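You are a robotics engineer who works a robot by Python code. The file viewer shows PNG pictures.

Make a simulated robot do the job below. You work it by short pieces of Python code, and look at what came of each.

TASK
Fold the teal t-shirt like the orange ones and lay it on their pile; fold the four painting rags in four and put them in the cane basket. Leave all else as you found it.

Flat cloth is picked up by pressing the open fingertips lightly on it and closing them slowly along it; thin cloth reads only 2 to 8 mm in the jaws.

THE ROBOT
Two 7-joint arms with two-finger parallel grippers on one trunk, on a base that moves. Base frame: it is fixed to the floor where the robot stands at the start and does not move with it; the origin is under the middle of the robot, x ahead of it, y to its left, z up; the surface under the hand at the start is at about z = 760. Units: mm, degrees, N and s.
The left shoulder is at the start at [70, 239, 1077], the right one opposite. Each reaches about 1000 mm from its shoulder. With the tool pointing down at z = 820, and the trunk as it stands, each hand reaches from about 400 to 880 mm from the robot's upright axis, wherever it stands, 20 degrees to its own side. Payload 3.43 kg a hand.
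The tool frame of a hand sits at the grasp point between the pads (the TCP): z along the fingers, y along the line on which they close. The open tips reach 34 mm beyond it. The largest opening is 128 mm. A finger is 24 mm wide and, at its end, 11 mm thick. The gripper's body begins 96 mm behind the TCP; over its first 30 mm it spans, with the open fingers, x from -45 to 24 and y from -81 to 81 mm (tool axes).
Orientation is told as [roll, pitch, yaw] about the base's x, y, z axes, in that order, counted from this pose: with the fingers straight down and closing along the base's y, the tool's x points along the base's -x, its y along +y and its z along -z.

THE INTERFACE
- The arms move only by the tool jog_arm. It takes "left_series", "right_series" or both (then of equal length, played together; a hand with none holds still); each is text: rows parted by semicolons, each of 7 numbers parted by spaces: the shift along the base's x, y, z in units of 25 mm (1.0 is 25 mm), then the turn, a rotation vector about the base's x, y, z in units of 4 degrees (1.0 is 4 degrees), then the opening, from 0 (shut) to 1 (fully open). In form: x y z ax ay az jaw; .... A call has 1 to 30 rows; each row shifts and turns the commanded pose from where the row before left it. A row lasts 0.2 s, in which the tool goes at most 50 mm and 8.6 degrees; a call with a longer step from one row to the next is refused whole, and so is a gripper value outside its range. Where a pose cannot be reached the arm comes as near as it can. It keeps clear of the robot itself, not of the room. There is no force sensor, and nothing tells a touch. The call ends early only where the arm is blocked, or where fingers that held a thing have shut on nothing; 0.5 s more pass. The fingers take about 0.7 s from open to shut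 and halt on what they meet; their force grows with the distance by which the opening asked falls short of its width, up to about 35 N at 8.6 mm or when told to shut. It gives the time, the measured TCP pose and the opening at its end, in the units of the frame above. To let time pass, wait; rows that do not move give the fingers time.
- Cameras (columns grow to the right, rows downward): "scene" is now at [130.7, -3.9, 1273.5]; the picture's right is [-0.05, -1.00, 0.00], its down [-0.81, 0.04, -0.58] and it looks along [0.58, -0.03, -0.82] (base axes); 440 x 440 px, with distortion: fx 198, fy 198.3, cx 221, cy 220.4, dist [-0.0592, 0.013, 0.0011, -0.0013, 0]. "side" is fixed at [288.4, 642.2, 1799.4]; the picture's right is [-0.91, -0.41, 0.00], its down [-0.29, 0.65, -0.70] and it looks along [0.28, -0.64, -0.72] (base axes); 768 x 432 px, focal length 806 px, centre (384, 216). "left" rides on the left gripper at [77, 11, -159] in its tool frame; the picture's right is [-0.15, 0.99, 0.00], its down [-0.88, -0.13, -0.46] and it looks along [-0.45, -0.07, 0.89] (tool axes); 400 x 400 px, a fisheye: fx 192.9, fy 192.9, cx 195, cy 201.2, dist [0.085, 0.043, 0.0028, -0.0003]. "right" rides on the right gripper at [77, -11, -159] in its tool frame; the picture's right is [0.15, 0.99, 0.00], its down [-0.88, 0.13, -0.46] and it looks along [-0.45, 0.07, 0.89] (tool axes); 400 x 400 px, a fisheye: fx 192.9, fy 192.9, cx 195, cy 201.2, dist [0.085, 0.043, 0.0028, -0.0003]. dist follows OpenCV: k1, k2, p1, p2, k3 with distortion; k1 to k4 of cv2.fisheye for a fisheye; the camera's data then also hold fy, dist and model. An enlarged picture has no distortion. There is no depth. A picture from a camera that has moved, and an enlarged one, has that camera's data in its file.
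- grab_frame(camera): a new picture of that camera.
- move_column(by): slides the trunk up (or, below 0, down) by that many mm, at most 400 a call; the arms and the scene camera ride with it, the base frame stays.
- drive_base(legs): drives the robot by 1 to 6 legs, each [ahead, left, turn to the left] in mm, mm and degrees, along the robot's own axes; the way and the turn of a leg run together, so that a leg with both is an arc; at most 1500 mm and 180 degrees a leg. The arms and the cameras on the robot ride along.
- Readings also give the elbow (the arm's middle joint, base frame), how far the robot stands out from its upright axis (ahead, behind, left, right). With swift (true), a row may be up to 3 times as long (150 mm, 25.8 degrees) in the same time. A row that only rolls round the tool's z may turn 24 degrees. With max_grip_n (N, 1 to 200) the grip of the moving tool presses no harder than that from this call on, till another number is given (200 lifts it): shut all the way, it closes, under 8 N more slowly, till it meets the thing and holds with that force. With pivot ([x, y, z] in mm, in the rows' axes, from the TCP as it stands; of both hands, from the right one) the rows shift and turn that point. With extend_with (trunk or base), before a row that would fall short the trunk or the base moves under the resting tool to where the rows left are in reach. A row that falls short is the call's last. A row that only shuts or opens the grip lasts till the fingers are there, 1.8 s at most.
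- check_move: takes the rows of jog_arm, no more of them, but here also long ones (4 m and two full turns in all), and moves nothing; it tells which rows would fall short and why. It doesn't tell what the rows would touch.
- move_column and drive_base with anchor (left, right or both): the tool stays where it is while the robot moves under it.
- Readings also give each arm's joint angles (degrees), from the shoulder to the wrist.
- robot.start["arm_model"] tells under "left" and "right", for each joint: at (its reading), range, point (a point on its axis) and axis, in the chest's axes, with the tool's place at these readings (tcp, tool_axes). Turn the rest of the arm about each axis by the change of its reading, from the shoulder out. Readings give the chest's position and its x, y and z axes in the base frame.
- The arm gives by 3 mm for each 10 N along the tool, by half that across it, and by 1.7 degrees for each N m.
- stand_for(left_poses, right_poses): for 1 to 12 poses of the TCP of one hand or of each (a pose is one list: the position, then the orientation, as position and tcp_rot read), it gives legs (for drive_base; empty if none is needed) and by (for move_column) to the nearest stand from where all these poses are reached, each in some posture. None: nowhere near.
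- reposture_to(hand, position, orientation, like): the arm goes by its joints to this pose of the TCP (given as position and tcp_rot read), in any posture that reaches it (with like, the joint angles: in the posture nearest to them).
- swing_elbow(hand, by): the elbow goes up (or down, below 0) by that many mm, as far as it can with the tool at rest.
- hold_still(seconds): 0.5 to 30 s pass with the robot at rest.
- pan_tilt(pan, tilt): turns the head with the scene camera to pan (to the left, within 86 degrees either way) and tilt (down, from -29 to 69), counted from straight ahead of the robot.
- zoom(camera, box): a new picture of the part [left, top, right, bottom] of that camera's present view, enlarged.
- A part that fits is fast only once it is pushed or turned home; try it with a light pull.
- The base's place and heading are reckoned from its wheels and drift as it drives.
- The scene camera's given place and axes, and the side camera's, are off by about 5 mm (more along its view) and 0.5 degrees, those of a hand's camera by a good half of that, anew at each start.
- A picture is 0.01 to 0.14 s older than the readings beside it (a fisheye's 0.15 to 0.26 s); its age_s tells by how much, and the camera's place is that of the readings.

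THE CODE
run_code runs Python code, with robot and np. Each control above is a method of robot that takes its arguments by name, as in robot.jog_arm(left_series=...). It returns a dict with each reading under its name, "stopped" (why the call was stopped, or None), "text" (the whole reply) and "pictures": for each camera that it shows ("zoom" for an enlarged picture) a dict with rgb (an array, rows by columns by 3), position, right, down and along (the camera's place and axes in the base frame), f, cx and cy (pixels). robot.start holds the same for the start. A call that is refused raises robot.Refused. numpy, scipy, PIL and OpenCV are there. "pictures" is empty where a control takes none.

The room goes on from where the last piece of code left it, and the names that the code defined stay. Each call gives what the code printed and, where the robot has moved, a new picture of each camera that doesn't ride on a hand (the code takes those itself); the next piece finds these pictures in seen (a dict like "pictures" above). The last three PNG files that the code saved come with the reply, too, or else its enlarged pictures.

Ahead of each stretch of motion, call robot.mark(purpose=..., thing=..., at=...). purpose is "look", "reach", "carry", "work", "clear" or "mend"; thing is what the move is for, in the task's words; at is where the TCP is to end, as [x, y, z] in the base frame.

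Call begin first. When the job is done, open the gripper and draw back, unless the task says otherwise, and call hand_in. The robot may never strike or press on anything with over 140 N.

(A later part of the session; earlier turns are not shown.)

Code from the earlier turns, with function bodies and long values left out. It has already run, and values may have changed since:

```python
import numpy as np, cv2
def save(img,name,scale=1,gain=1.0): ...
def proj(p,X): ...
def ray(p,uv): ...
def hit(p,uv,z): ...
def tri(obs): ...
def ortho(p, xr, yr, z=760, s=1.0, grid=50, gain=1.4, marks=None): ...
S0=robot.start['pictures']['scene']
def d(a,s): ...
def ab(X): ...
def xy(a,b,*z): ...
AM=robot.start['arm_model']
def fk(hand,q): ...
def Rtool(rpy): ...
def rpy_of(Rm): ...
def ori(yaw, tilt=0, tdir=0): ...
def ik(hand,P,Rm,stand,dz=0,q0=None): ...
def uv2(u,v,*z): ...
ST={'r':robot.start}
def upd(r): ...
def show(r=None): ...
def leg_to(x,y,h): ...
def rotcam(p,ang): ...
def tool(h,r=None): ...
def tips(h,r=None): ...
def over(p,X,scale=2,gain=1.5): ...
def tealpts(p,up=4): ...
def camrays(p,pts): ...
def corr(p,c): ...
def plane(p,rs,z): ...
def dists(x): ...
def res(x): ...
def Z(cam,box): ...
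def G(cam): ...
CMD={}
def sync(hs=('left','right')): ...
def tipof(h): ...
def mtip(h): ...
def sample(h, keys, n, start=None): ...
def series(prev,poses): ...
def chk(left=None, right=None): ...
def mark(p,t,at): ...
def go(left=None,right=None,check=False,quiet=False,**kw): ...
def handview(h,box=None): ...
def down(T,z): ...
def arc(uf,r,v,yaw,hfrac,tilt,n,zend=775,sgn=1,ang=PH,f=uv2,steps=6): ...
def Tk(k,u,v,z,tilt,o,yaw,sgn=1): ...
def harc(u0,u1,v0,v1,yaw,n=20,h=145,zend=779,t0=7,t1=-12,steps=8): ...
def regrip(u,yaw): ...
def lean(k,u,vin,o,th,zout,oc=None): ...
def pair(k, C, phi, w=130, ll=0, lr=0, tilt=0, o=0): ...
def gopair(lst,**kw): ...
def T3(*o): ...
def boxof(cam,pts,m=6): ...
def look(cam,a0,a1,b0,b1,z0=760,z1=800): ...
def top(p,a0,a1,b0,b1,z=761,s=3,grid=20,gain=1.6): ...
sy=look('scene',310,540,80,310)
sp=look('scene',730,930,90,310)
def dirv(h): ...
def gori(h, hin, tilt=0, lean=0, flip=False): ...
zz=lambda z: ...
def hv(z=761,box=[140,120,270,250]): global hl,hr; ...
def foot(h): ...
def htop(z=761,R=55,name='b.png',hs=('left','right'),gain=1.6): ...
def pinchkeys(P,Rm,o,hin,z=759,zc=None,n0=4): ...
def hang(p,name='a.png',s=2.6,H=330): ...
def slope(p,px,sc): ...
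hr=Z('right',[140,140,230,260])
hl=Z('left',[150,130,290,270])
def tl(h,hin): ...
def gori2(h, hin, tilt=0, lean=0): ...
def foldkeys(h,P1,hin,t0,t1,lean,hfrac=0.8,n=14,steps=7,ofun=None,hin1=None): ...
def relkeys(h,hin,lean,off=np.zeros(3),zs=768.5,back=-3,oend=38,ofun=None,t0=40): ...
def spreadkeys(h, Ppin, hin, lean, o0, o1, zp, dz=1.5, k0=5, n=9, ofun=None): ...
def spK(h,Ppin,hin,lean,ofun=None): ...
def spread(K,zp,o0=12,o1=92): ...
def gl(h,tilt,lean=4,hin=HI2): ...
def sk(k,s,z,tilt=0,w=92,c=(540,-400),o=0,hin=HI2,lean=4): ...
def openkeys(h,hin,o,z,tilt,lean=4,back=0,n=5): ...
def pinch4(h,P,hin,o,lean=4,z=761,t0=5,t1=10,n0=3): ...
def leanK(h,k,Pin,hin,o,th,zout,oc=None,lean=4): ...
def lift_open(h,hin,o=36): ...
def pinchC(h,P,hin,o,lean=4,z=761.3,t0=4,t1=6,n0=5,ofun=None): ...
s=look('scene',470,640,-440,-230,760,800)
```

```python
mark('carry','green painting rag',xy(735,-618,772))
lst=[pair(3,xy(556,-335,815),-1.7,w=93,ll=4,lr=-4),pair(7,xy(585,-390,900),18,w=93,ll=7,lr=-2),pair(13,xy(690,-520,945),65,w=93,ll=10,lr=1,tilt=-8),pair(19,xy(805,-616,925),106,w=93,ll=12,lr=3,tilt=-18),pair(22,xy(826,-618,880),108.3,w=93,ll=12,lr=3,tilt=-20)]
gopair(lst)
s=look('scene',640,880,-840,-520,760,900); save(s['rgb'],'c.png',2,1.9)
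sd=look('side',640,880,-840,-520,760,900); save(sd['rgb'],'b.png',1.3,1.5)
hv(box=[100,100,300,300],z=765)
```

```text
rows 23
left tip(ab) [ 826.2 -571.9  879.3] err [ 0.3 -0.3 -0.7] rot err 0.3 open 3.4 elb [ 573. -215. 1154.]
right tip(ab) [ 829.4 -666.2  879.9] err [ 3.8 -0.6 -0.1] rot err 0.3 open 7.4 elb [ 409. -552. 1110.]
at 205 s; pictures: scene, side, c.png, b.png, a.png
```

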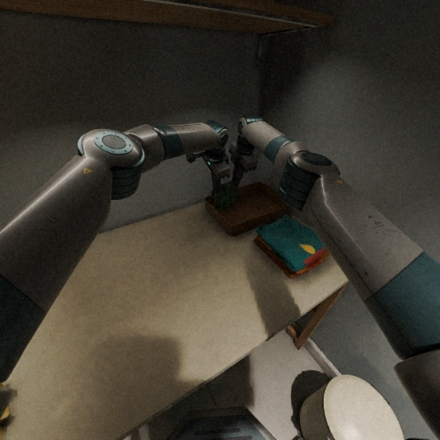

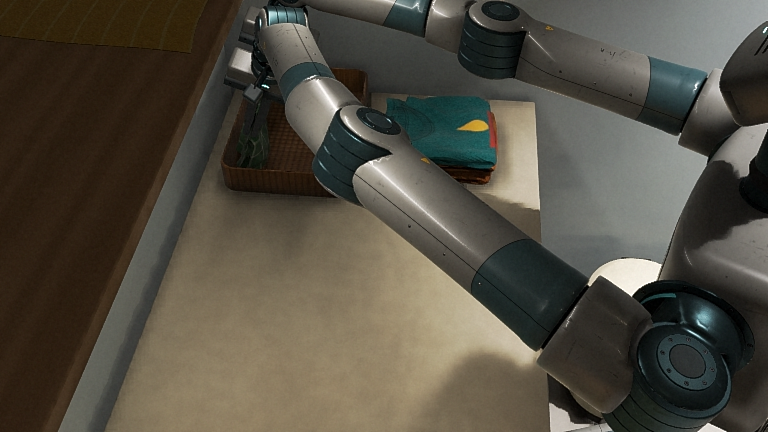

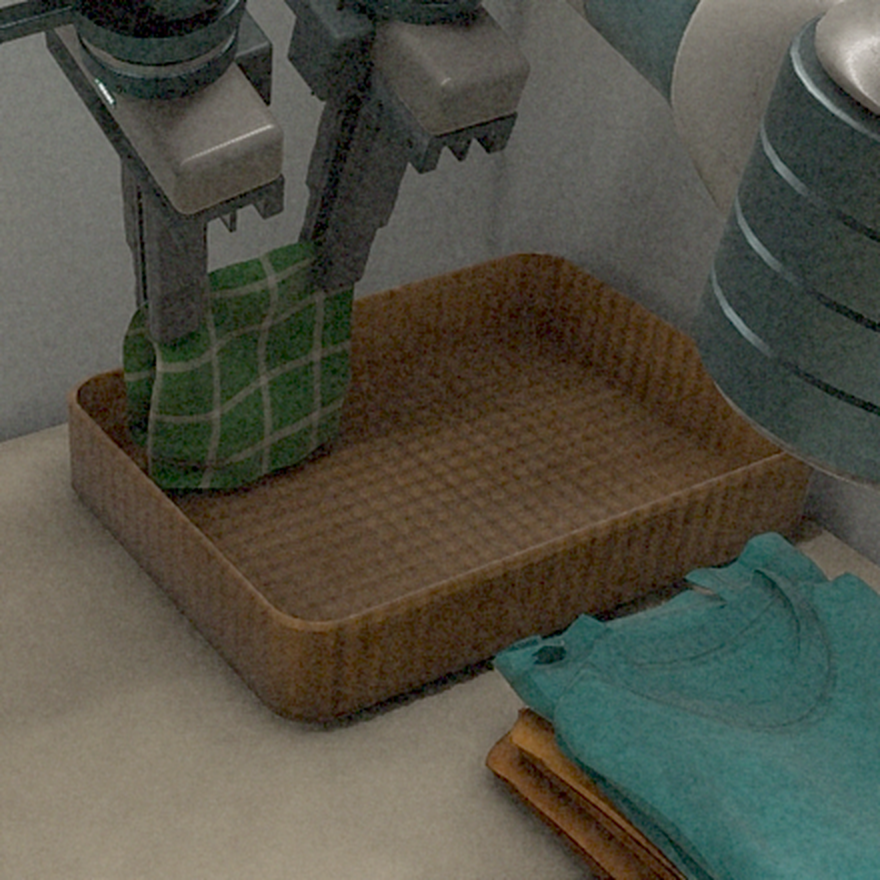

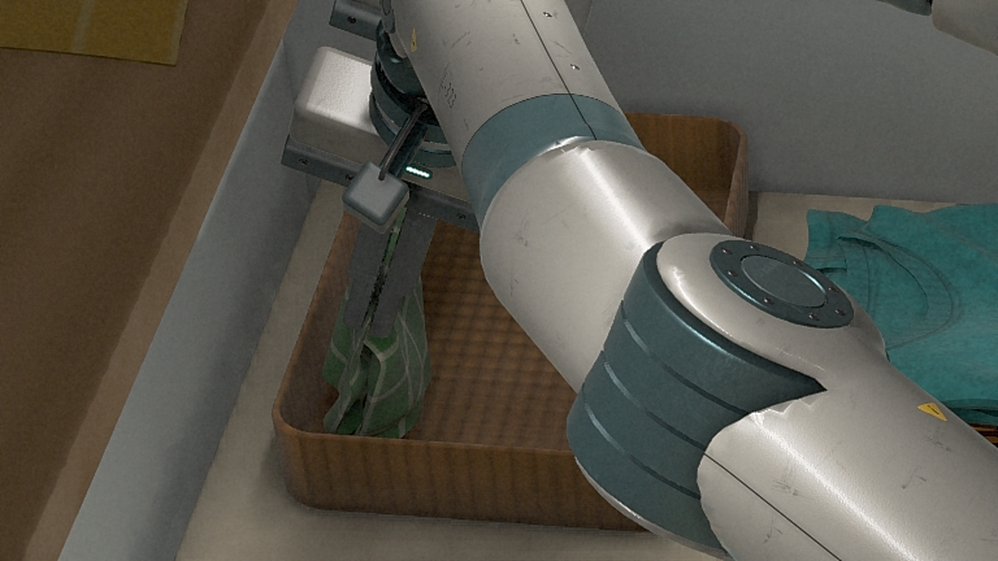

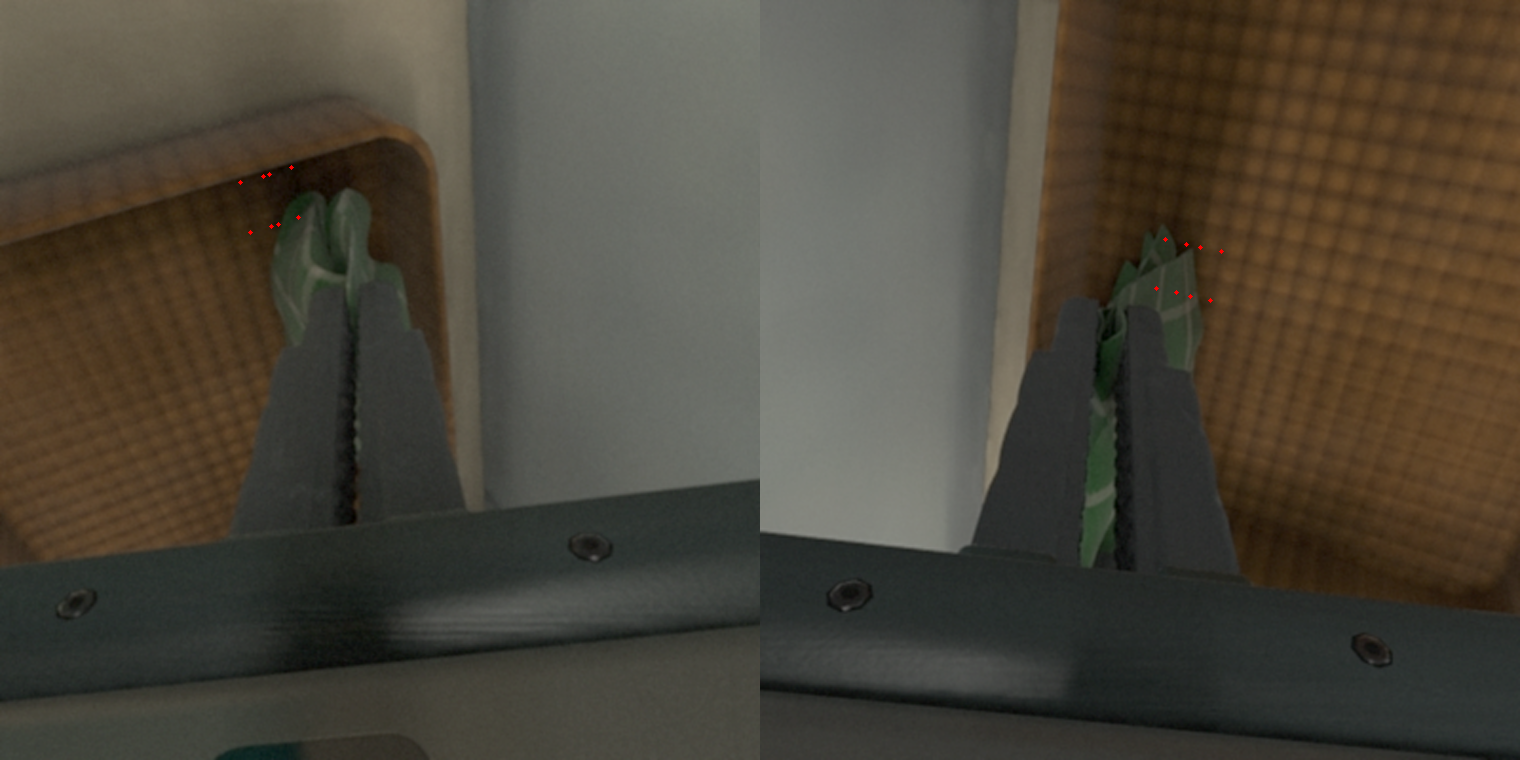

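```python
import inspect
show()
print(CMD)
```

```text
left [951.0, -280.4, 910.6] [20.4, -11.2, -76.1] open 3.4 q [102.5, -4.6, -115.4, 39.7, 103.7, -64.7, -21.4] elb(ab) [ 573. -215. 1154.]
right [985.1, -374.2, 911.8] [-20.0, 2.6, 107.4] open 7.4 q [94.1, -1.0, -84.6, 14.7, 87.0, -74.9, -101.0] elb(ab) [ 409. -552. 1110.]
base [104.8, -122.4, -8.8] t 204.5 chest [107.9, -124.3, 1075.4]
{'left': [array([ 950.7, -280.1,  911.3]), array([[-0.2,  0.9,  0.4],
       [ 1. ,  0.3, -0.1],
       [-0.2,  0.3, -0.9]]), 0.0], 'right': [array([ 981.3, -373.5,  911.9]), array([[ 0.3, -0.9,  0.3],
       [-1. , -0.3,  0.1],
       [ 0. , -0.3, -0.9]]), 0.0]}
at 205 s; pictures: none, as the robot has not moved
```

```python
p=look('side',600,900,-850,-480,760,900); save(p['rgb'],'a.png')
p2=look('scene',600,900,-850,-480,760,900); save(p2['rgb'],'b.png')
print(ab(mtip('left')),ab(mtip('right')))
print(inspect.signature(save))
```

```text
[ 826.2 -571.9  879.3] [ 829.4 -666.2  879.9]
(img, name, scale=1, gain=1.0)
at 205 s; pictures: a.png, b.png
```

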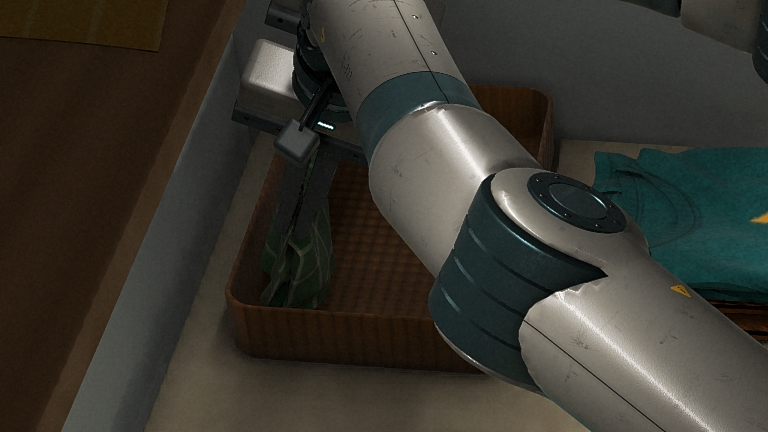

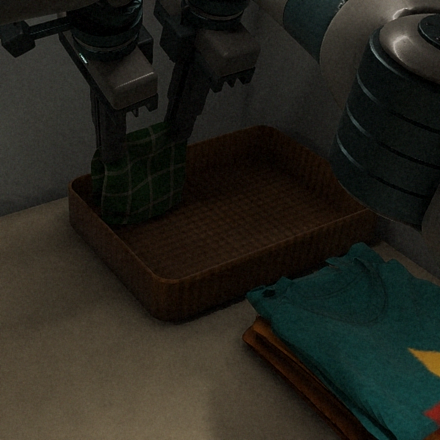

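```python
mark('carry','green painting rag',xy(735,-618,774))
kw=dict(w=93,ll=12,lr=3)
gopair([pair(3,xy(815,-618,850),108.3,tilt=-20,**kw), pair(7,xy(774,-618,813),108.3,tilt=-20,**kw), pair(11,xy(737,-618,774),108.3,tilt=-20,**kw)])
p=look('side',600,900,-850,-480,760,900); save(p['rgb'],'c.png')
hv(766); 
p2=look('scene',640,880,-760,-520,760,830); save(p2['rgb'],'b.png',gain=1.6)
```

```text
left tip(ab) [ 736.5 -572.1  776.3] err [-0.2 -0.7  2.3] rot err 0.4 open 3.4 elb [ 585. -200. 1144.]
right tip(ab) [ 736.4 -664.5  774.3] err [-0.5 -0.2  0.3] rot err 0.3 open 7.7 elb [ 306. -705. 1043.]
at 207 s; pictures: scene, side, c.png, a.png, b.png
```

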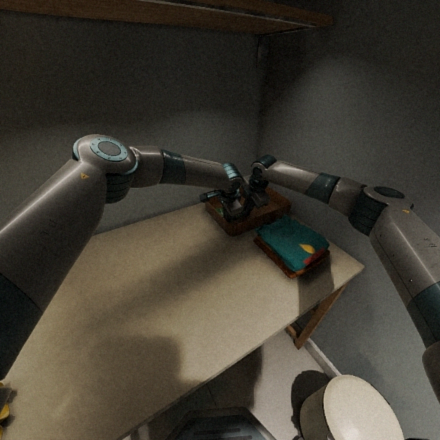

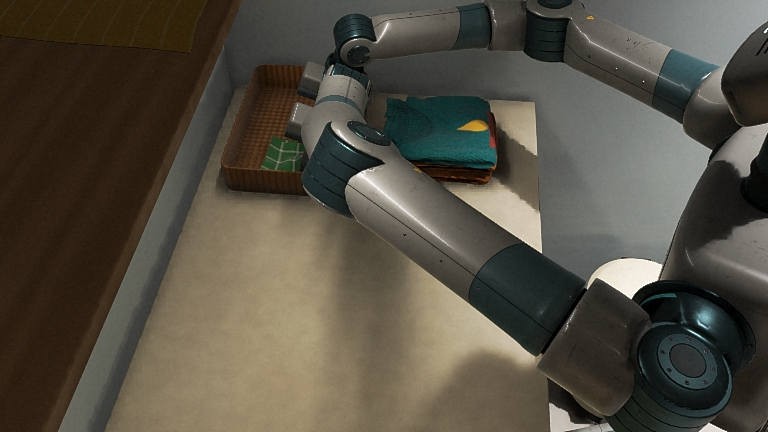

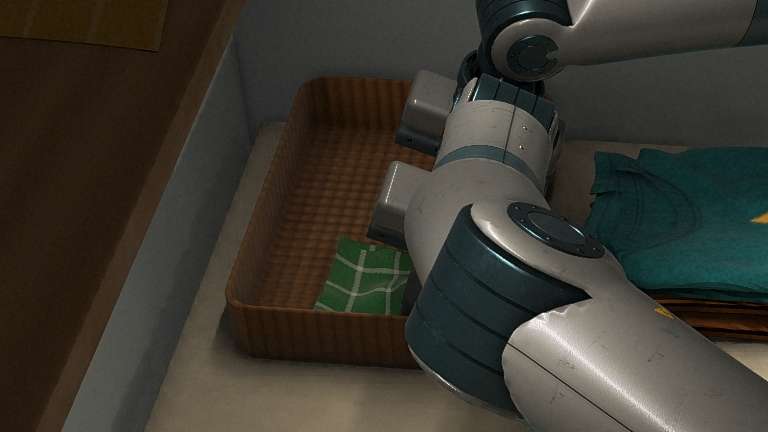

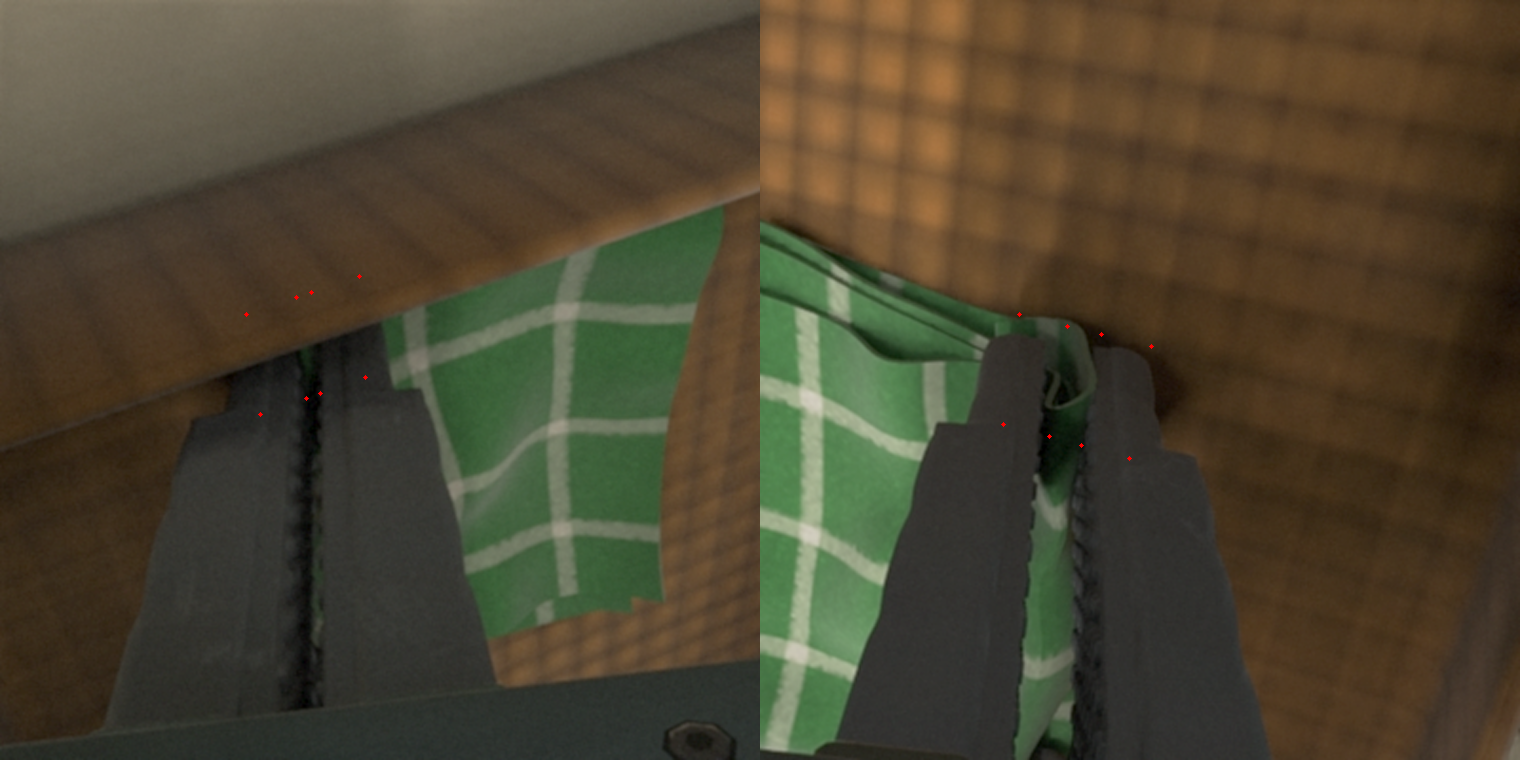

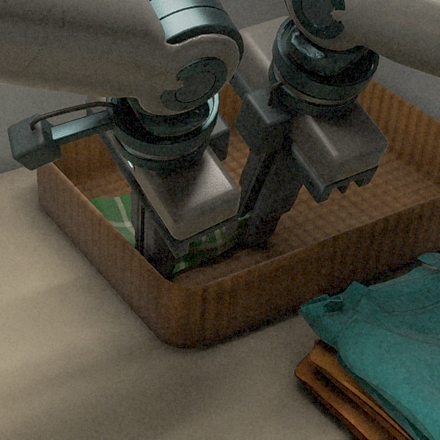

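```python
mark('clear','green painting rag',xy(690,-590,900))
kw=dict(w=93,ll=12,lr=3)
gopair([pair(4,xy(722,-618,775),108.3,tilt=-8,o=36,**kw), pair(7,xy(712,-618,786),108.3,tilt=-8,o=36,**kw), pair(10,xy(705,-618,850),108.3,tilt=-10,o=36,**kw), pair(14,xy(640,-570,905),108.3,tilt=-10,o=36,w=130,ll=8,lr=0)])
p=look('side',640,880,-760,-520,760,830); save(p['rgb'],'c.png',gain=1.4)
hl=G('left'); hr=G('right')
save(np.hstack([top(hl,660,880,-740,-520,z=768,s=3),top(hr,660,880,-740,-520,z=768,s=3)]),'a.png')
```

```text
left tip(ab) [ 639.8 -505.9  904.1] err [ 0.1 -0.9 -0.9] rot err 0.2 open 35.9 elb [ 586. -135. 1248.]
right tip(ab) [ 639.6 -634.3  905. ] err [-0.6  0.6  0. ] rot err 0.3 open 35.9 elb [ 271. -734. 1116.]
at 212 s; pictures: scene, side, c.png, a.png
```

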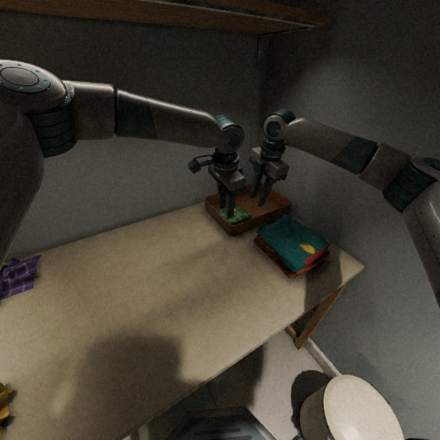

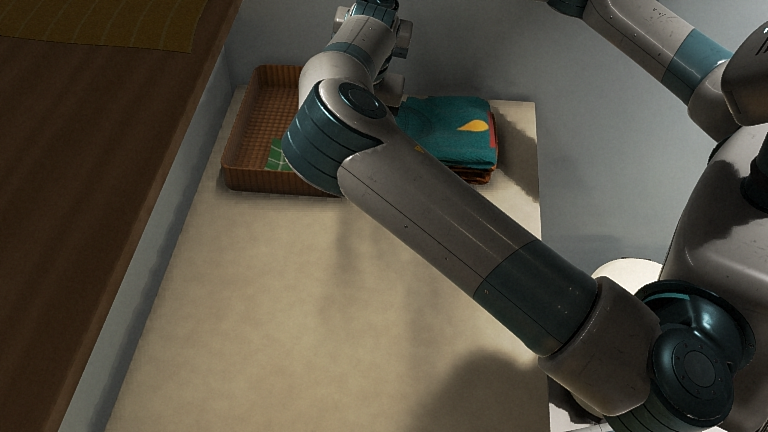

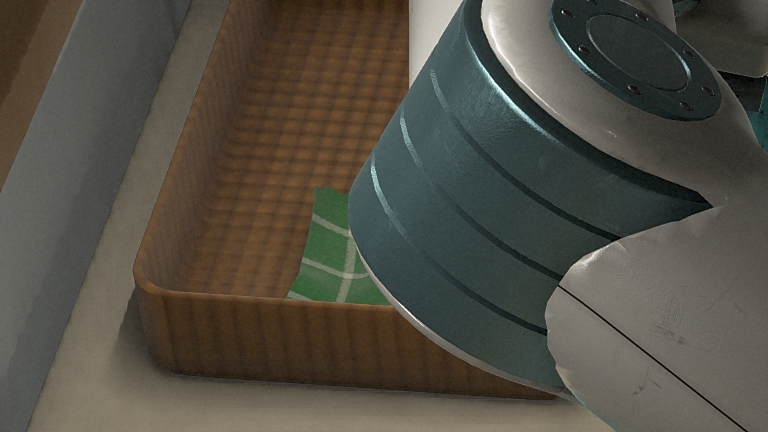

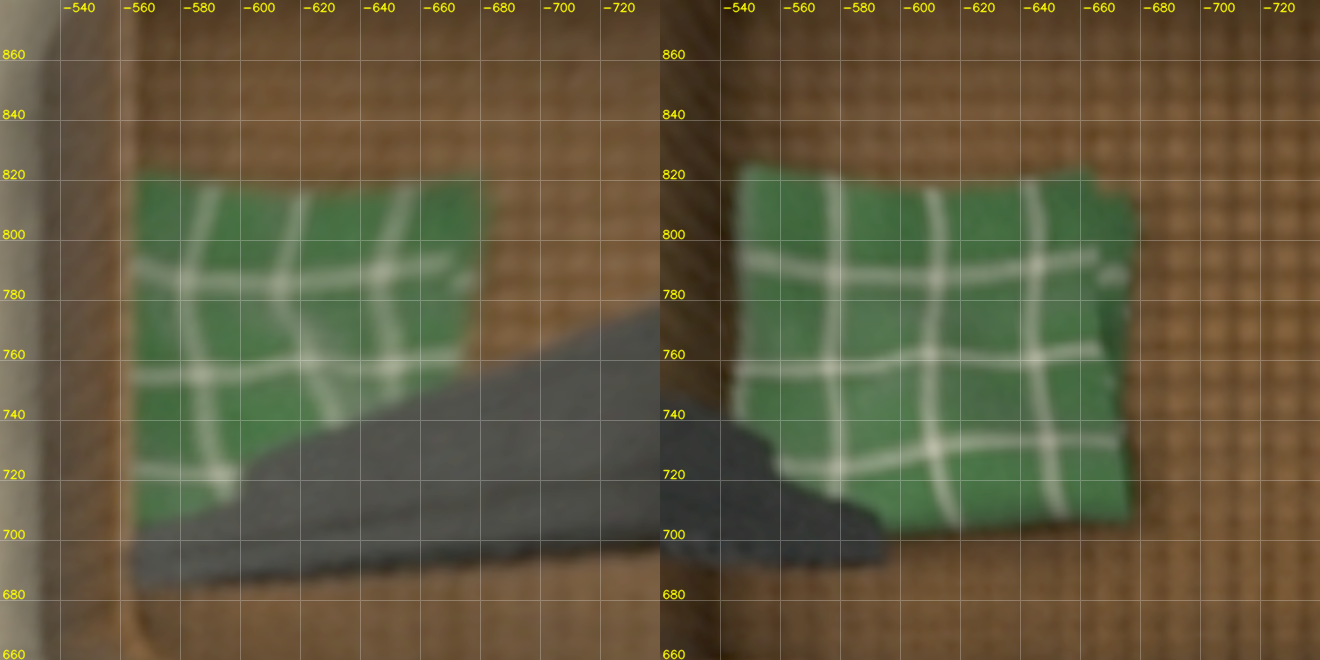

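```python
L=[(k,v) for k,v in list(globals().items()) if isinstance(v,dict) and 'rgb' in v and 'position' in v]
P0=xy(425,190,770)
for k,v in L:
    dd=P0-np.array(v['position']); al=np.array(v['along']); ang=np.degrees(np.arccos(dd@al/np.linalg.norm(dd)/np.linalg.norm(al)))
    print(k,np.round(v['position']),round(v['f']),round(ang),v['rgb'].shape)
```

```text
p [ 292.  639. 1793.] 2854 28 (432, 768, 3)
za [ 288.  642. 1799.] 3028 27 (432, 768, 3)
L [ 602.  259. 1136.] 193 63 (400, 400, 3)
R [ 582. -309. 1108.] 193 72 (400, 400, 3)
S0 [ 131.   -4. 1274.] 198 34 (440, 440, 3)
SD0 [ 288.  642. 1799.] 806 27 (432, 768, 3)
zb [ 288.  642. 1799.] 5358 27 (432, 768, 3)
zc [ 131.   -4. 1274.] 886 34 (440, 440, 3)
zd [ 582. -309. 1108.] 341 72 (400, 400, 3)
ze [ 131.   -4. 1274.] 679 34 (440, 440, 3)
zf [ 288.  642. 1799.] 2048 27 (432, 768, 3)
g1 [ 131.   -4. 1274.] 950 34 (440, 440, 3)
g2 [ 131.   -4. 1274.] 882 34 (440, 440, 3)
g3 [ 131.   -4. 1274.] 1113 34 (440, 440, 3)
g4 [ 602.  259. 1136.] 287 63 (400, 400, 3)
g5 [ 131.   -4. 1274.] 273 34 (440, 440, 3)
lg [ 529.  147. 1067.] 93 83 (400, 400, 3)
hl [ 715. -190. 1081.] 193 98 (400, 400, 3)
hr [ 809. -483. 1093.] 193 46 (400, 400, 3)
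sl [ 198.  -98. 1273.] 1017 33 (440, 440, 3)
sr [ 199.  -97. 1269.] 312 34 (440, 440, 3)
s1 [ 198.  -98. 1273.] 517 33 (440, 440, 3)
l1 [ 560.  304. 1136.] 184 57 (400, 400, 3)
r1 [ 724. -241. 1107.] 187 70 (400, 400, 3)
sd1 [ 292.  639. 1793.] 3028 28 (432, 768, 3)
s1c [ 200.  -97. 1270.] 517 34 (440, 440, 3)
s [ 248. -151. 1293.] 851 63 (440, 440, 3)
a3 [ 198.  -99. 1267.] 2121 34 (440, 440, 3)
hl2 [459. 110. 992.] 139 74 (400, 400, 3)
hr2 [ 761. -244.  986.] 323 46 (400, 400, 3)
h3 [459. 110. 992.] 937 74 (400, 400, 3)
h4 [ 761. -244.  986.] 744 46 (400, 400, 3)
s2 [ 199.  -98. 1265.] 1425 34 (440, 440, 3)
s3 [ 199.  -98. 1265.] 1582 34 (440, 440, 3)
sd [ 292.  639. 1793.] 2001 28 (432, 768, 3)
sw [ 292.  639. 1793.] 1339 28 (432, 768, 3)
sb [ 292.  639. 1793.] 1913 28 (432, 768, 3)
s4 [ 211. -107. 1269.] 952 40 (440, 440, 3)
sg [ 199.  -33. 1269.] 921 23 (440, 440, 3)
sy [ 199.  -33. 1269.] 720 23 (440, 440, 3)
sp [ 199.  -33. 1269.] 1165 23 (440, 440, 3)
sv [ 211.  -24. 1294.] 869 32 (440, 440, 3)
p2 [ 247. -151. 1293.] 1054 63 (440, 440, 3)
at 212 s; pictures: none, as the robot has not moved
```

```python
save(top(sy,290,570,50,330,z=764,s=3,gain=1.8),'a.png')
save(top(sp,700,960,70,340,z=764,s=3,gain=2),'b.png')
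save(S0['rgb'],'c.png',scale=2,gain=1.6)
```

```text
at 212 s; pictures: a.png, b.png, c.png
```

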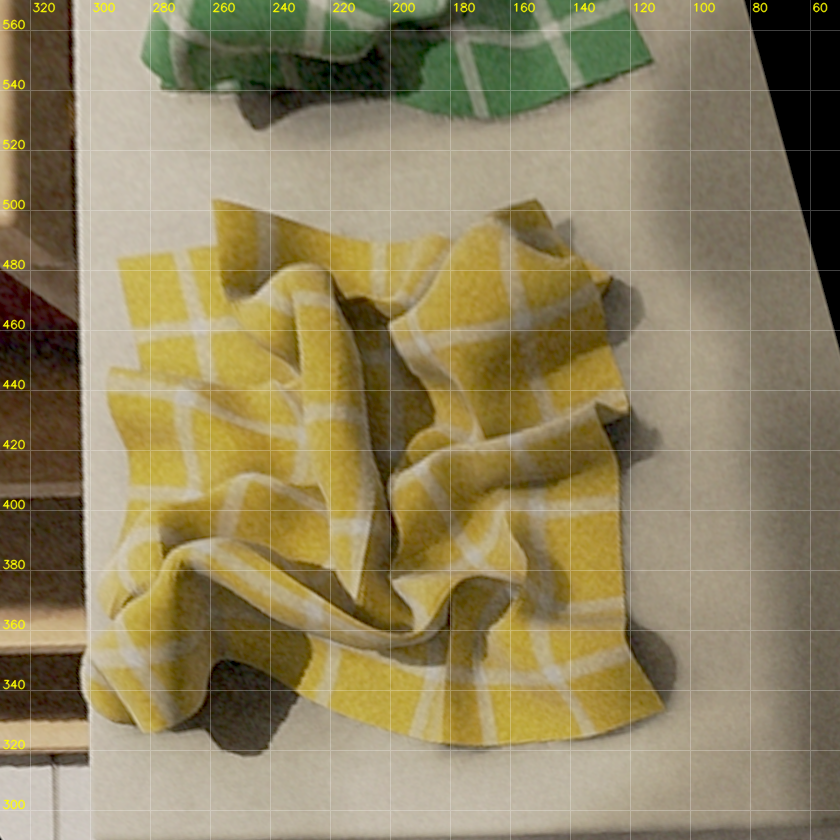

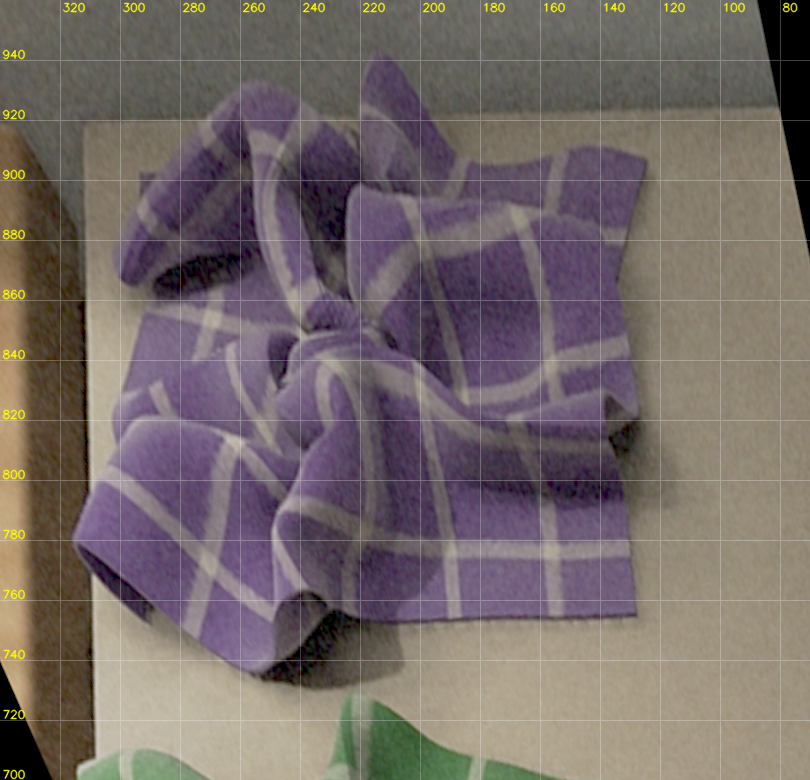

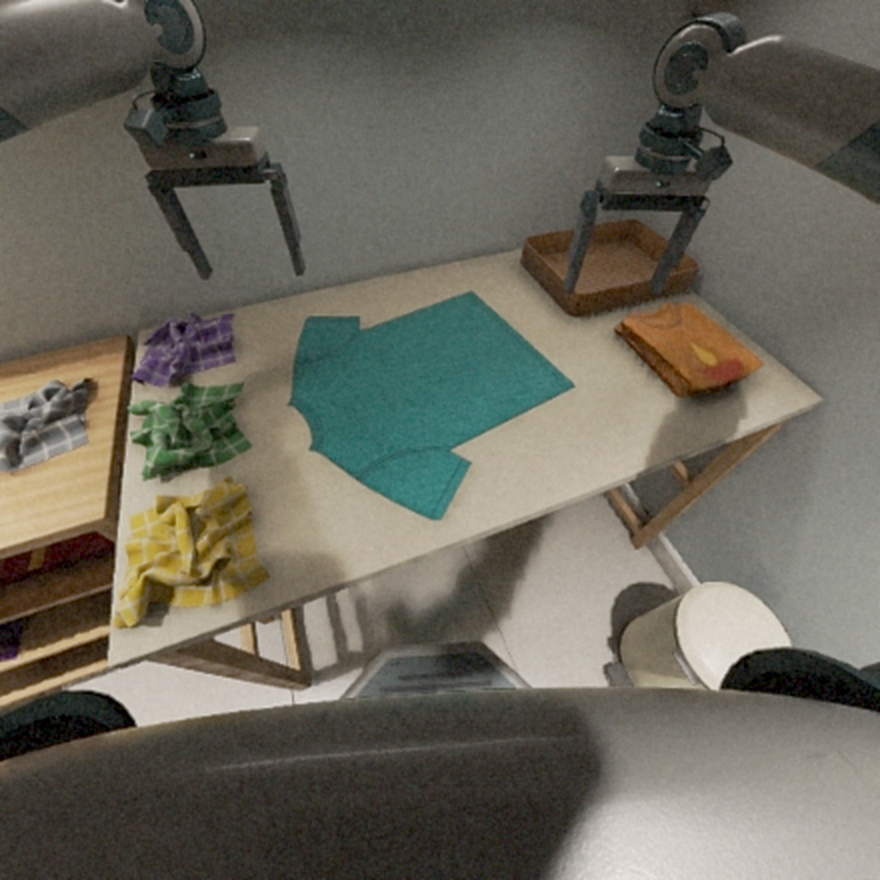

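```python
def prk(k,a,b,z,psi,w,tilt=0,lean=0,o=0):
    return pair(k,xy(a,b,z),psi+18.3,w=w,ll=lean,lr=-lean,tilt=tilt,o=o)
def abv(h): return np.array([np.cos(np.radians(h)),np.sin(np.radians(h))])
def evalstand(st,seq,verbose=False):
    stand=[*xy(st[0],st[1])[:2],st[2]+18.3]; out=[]
    for i,h in enumerate(('left','right')):
        q=np.array(ST['r'][h+'_joint angles'],float); lo,hi=np.array(AM[h]['range']).T; row=[]
        for s_ in seq:
            _,P,Rm,_=s_[i]; q,e,pts=ik(h,P-34*Rm[:,2],Rm,stand,0,q)
            m=np.minimum(q-lo,hi-q); row.append('%s%d/%d(j%d)'%('!' if e>2 else '',e,m.min(),m.argmin()+1))
            if verbose: print(h,q.round(0))
        out.append(h[0]+' '+' '.join(row))
    print(st,'\n  '+'\n  '.join(out))
def seqfor(pick,C,psi):
    C=np.array(C,float); n=abv(psi+90); e=abv(psi); S=list(pick)
    S+=[prk(0,*(C-n*60),1040,psi,228),prk(0,*(C+n*85),880,psi,228),prk(0,*(C-n*45),765,psi,228)]
    p2=psi+90
    S+=[prk(0,*(C+e*115),760,p2,92,lean=4),prk(0,*(C+e*115),1030,p2,92,lean=4),prk(0,*(C-e*20),880,p2,92,lean=4),prk(0,*(C+e*100),767,p2,92,lean=4),prk(0,*(C+e*15),762,p2,92,lean=4)]
    return S
pickY=[((0,xy(490,160,759),gori('left',110),0),(0,xy(345,122,759),gori('right',85),0))]
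print([AM[h]['range'] for h in AM if h in('left','right')])
for st,C,psi in [((-70,120,0),(500,50),30),((-100,100,0),(480,50),30),((-100,0,10),(480,0),35),((-70,60,0),(500,0),30),((-70,200,-15),(500,30),15),((-50,-50,15),(500,0),45)]:
    evalstand(st,seqfor(pickY,C,psi))
```

```text
[[[-66.0, 170.0], [-23.0, 147.0], [-147.0, 147.0], [2.0, 144.0], [-164.0, 164.0], [-115.0, 115.0], [-172.0, 172.0]], [[-66.0, 170.0], [-23.0, 147.0], [-147.0, 147.0], [2.0, 144.0], [-164.0, 164.0], [-115.0, 115.0], [-172.0, 172.0]]]
(-70, 120, 0) 
  l 0/30(j3) 0/16(j6) 0/34(j6) 0/24(j2) 0/25(j3) 0/30(j6) 0/33(j2) 0/26(j3) 0/26(j3)
  r 0/15(j6) 0/3(j6) 0/15(j6) 0/20(j4) 0/25(j6) 0/6(j6) 0/16(j6) 0/25(j6) 0/25(j6)
(-100, 100, 0) 
  l 0/30(j3) 0/16(j6) 0/34(j6) 0/26(j2) 0/25(j3) 0/30(j6) 0/32(j3) 0/26(j3) 0/25(j3)
  r 0/16(j6) 0/3(j6) 0/15(j6) 0/22(j6) 0/25(j6) 0/6(j6) 0/16(j6) 0/25(j6) 0/25(j6)
(-100, 0, 10) 
  l 0/32(j3) 0/9(j2) 0/34(j6) 0/18(j2) 0/24(j3) 0/31(j6) 0/29(j2) 0/25(j3) 0/25(j3)
  r 0/15(j6) 0/3(j6) 0/16(j6) 0/19(j4) 0/26(j6) 0/6(j6) 0/17(j6) 0/25(j6) 0/26(j6)
(-70, 60, 0) 
  l 0/28(j3) 0/17(j6) 0/35(j6) 0/25(j2) 0/23(j3) 0/32(j6) 0/31(j3) 0/24(j3) 0/24(j3)
  r 0/14(j6) 0/3(j6) 0/15(j6) 0/21(j4) 0/25(j6) 0/6(j6) 0/16(j6) 0/25(j6) 0/25(j6)
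(-70, 200, -15) 
  l 0/27(j3) 0/15(j6) 0/33(j6) 0/28(j2) 0/25(j3) 0/29(j6) 0/32(j3) 0/26(j3) 0/26(j3)
  r 0/16(j6) 0/3(j6) 0/15(j6) 0/21(j6) 0/25(j6) 0/6(j6) 0/16(j6) 0/25(j6) 0/25(j6)
(-50, -50, 15) 
  l 0/30(j3) 0/17(j2) 0/37(j6) 0/22(j2) 0/21(j3) 0/34(j6) 0/29(j2) 0/22(j3) 0/22(j3)
  r 0/12(j6) 0/3(j6) 0/11(j4) 0/15(j4) 0/25(j6) 0/6(j6) 0/17(j6) 0/25(j6) 0/25(j6)
at 212 s; pictures: none, as the robot has not moved
```

```python
mark('reach','yellow painting rag',xy(420,140,800))
r=upd(robot.drive_base(legs=[leg_to(*xy(-55,60)[:2],18.3)])); sync(); show()
sy2=look('scene',300,540,70,320,760,800)
save(top(sy2,290,550,60,320,z=762,s=3.2,gain=1.7),'a.png')
save(sy2['rgb'],'b.png',scale=2,gain=1.5)
print(ab(mtip('left')),ab(mtip('right')),ab(np.array(sy2['position'])))
```

```text
left [579.2, 210.0, 938.6] [10.1, -7.8, -45.4] open 35.9 q [115.5, 5.6, -114.2, 82.5, 107.5, -67.2, 7.4] elb(ab) [ 403.  317. 1248.]
right [675.0, 117.3, 939.4] [-10.1, -0.1, 135.9] open 35.9 q [95.4, 29.7, -83.5, 79.9, 88.9, -90.4, -66.6] elb(ab) [ 404. -359. 1116.]
base [-73.2, 39.9, 18.9] t 213.9 chest [-68.7, 39.6, 1075.4]
[623.2  16.1 905.4] [683.  -97.8 905.9] [  89.5   56.4 1293.6]
at 214 s; pictures: scene, side, a.png, b.png
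```

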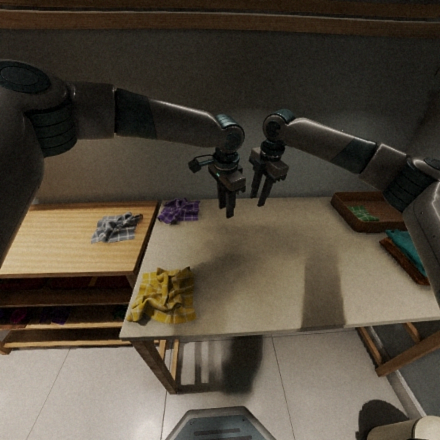

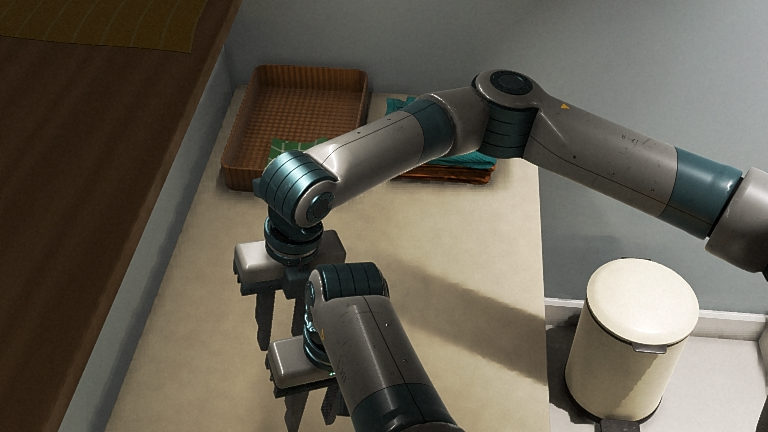

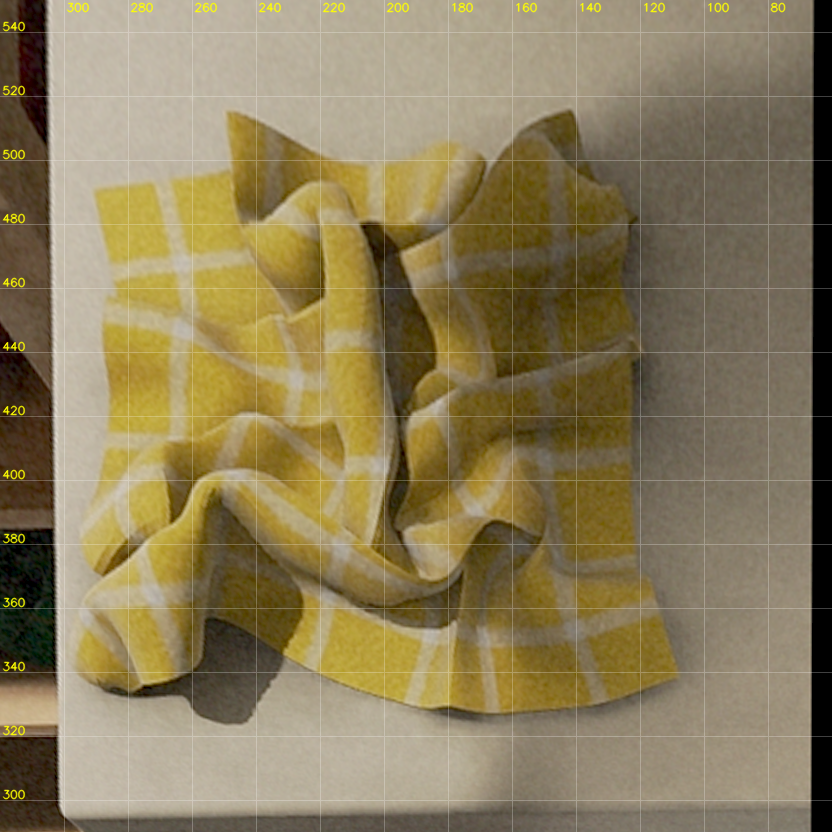

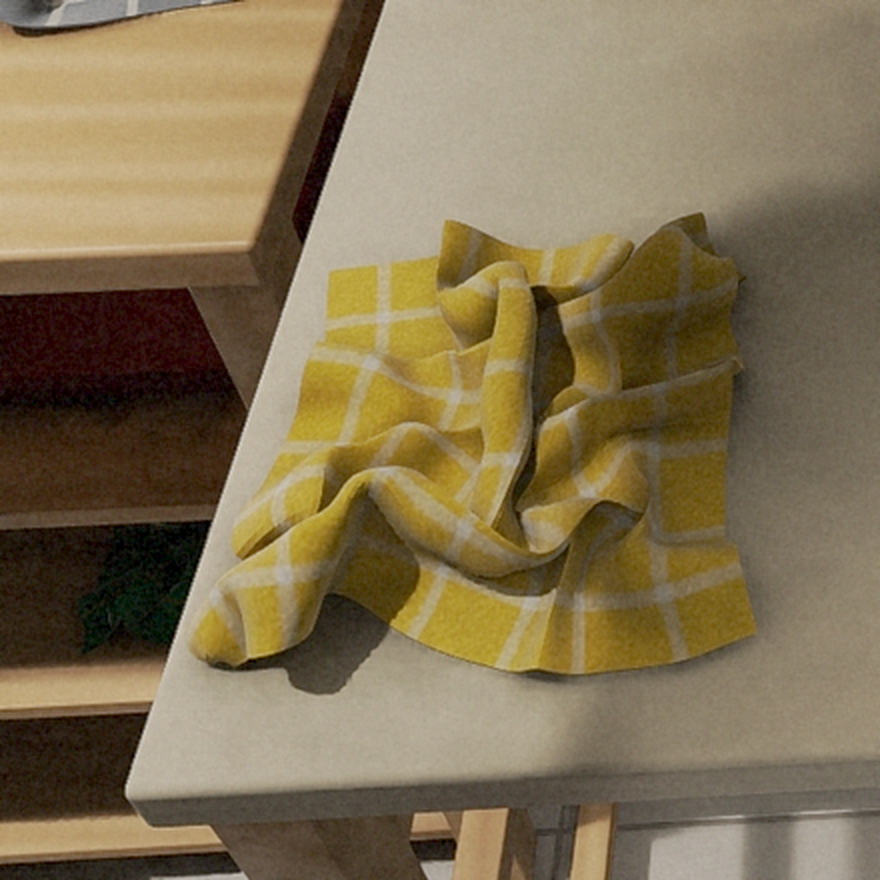

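```python
ims=[]
for c in ('left','right'):
    g=G(c); uv=proj(g,np.array([xy(490,150,770),xy(340,115,765)])); print(c,uv)
    ims.append(g['rgb'])
save(np.hstack(ims),'a.png',scale=2,gain=1.5)
try:
    zr=look('right',440,530,100,210,760,800); save(zr['rgb'],'b.png',scale=2,gain=1.8)
except Exception as e: print(e)
zs=look('scene',440,530,100,210,760,800); save(zs['rgb'],'c.png',scale=2,gain=1.8)
```

```text
left [[117.5  32.8]
 [ 11.5  38. ]]
right [[206.3 285. ]
 [258.1 302.7]]
at 214 s; pictures: a.png, b.png, c.png
```

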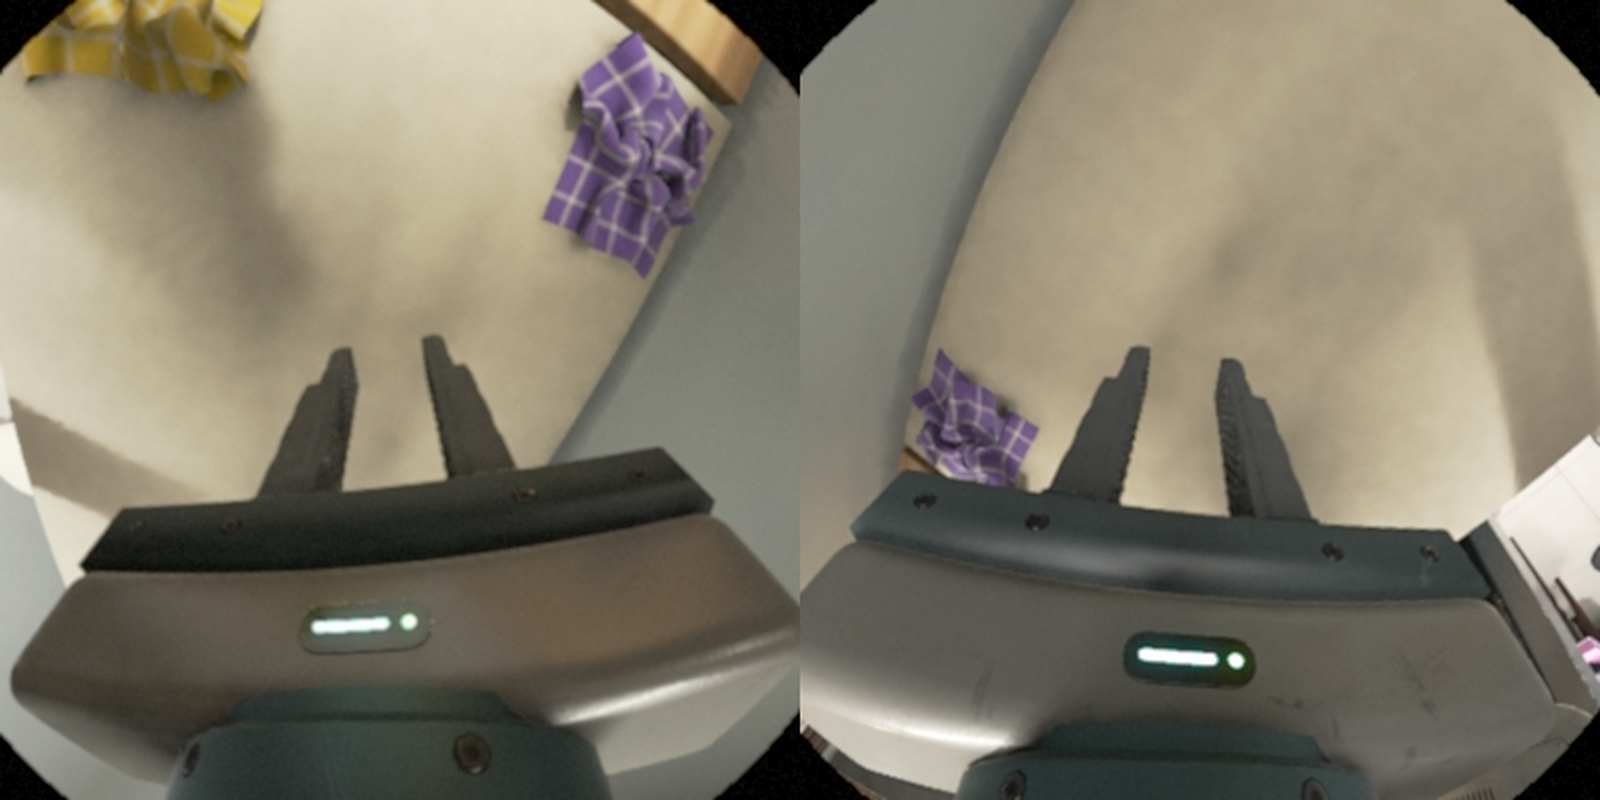

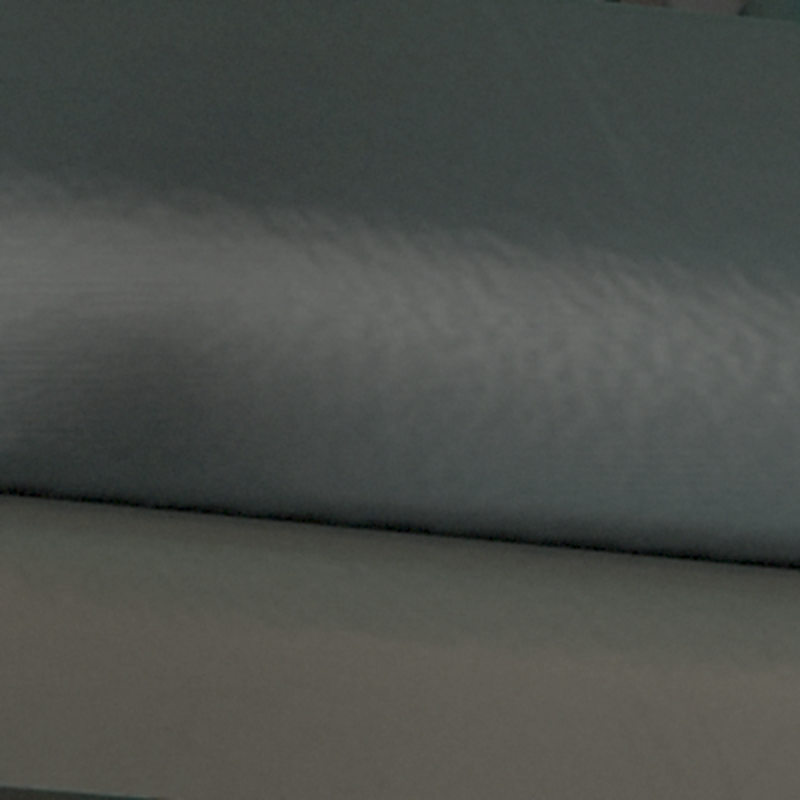

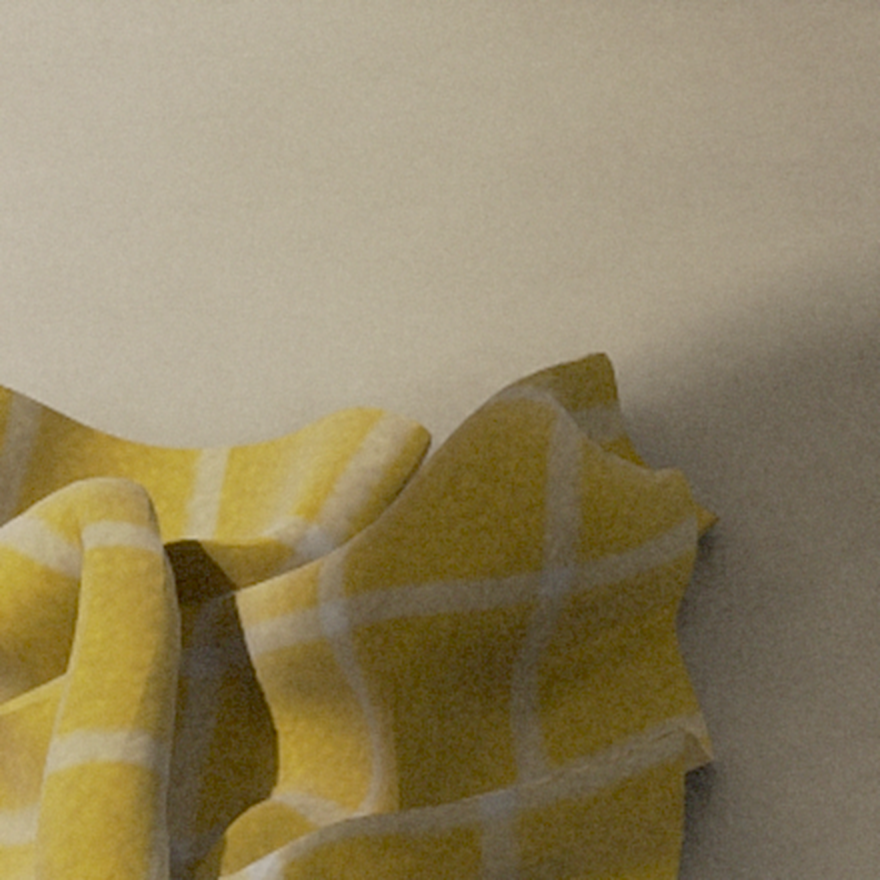

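```python
mark('reach','yellow painting rag',xy(430,135,800))
go(left=[(8,xy(565,95,875),gori('left',152),30),(16,xy(505,125,815),gori('left',100),28)],
   right=[(8,xy(490,-60,875),gori('right',147),30),(16,xy(352,120,800),gori('right',85),28)])
hv(762,box=[130,90,280,240]); htop(762,R=60)
```

```text
rows 18
left tip(ab) [505.3 124.5 815.1] err [ 0.5 -0.3  0.1] rot err 0.2 open 26.9 elb [ 405.  438. 1170.]
right tip(ab) [352.3 119.3 799.5] err [ 0.5 -0.5 -0.5] rot err 0.2 open 26.9 elb [ 444. -205. 1082.]
at 219 s; pictures: scene, side, a.png, b.png
```

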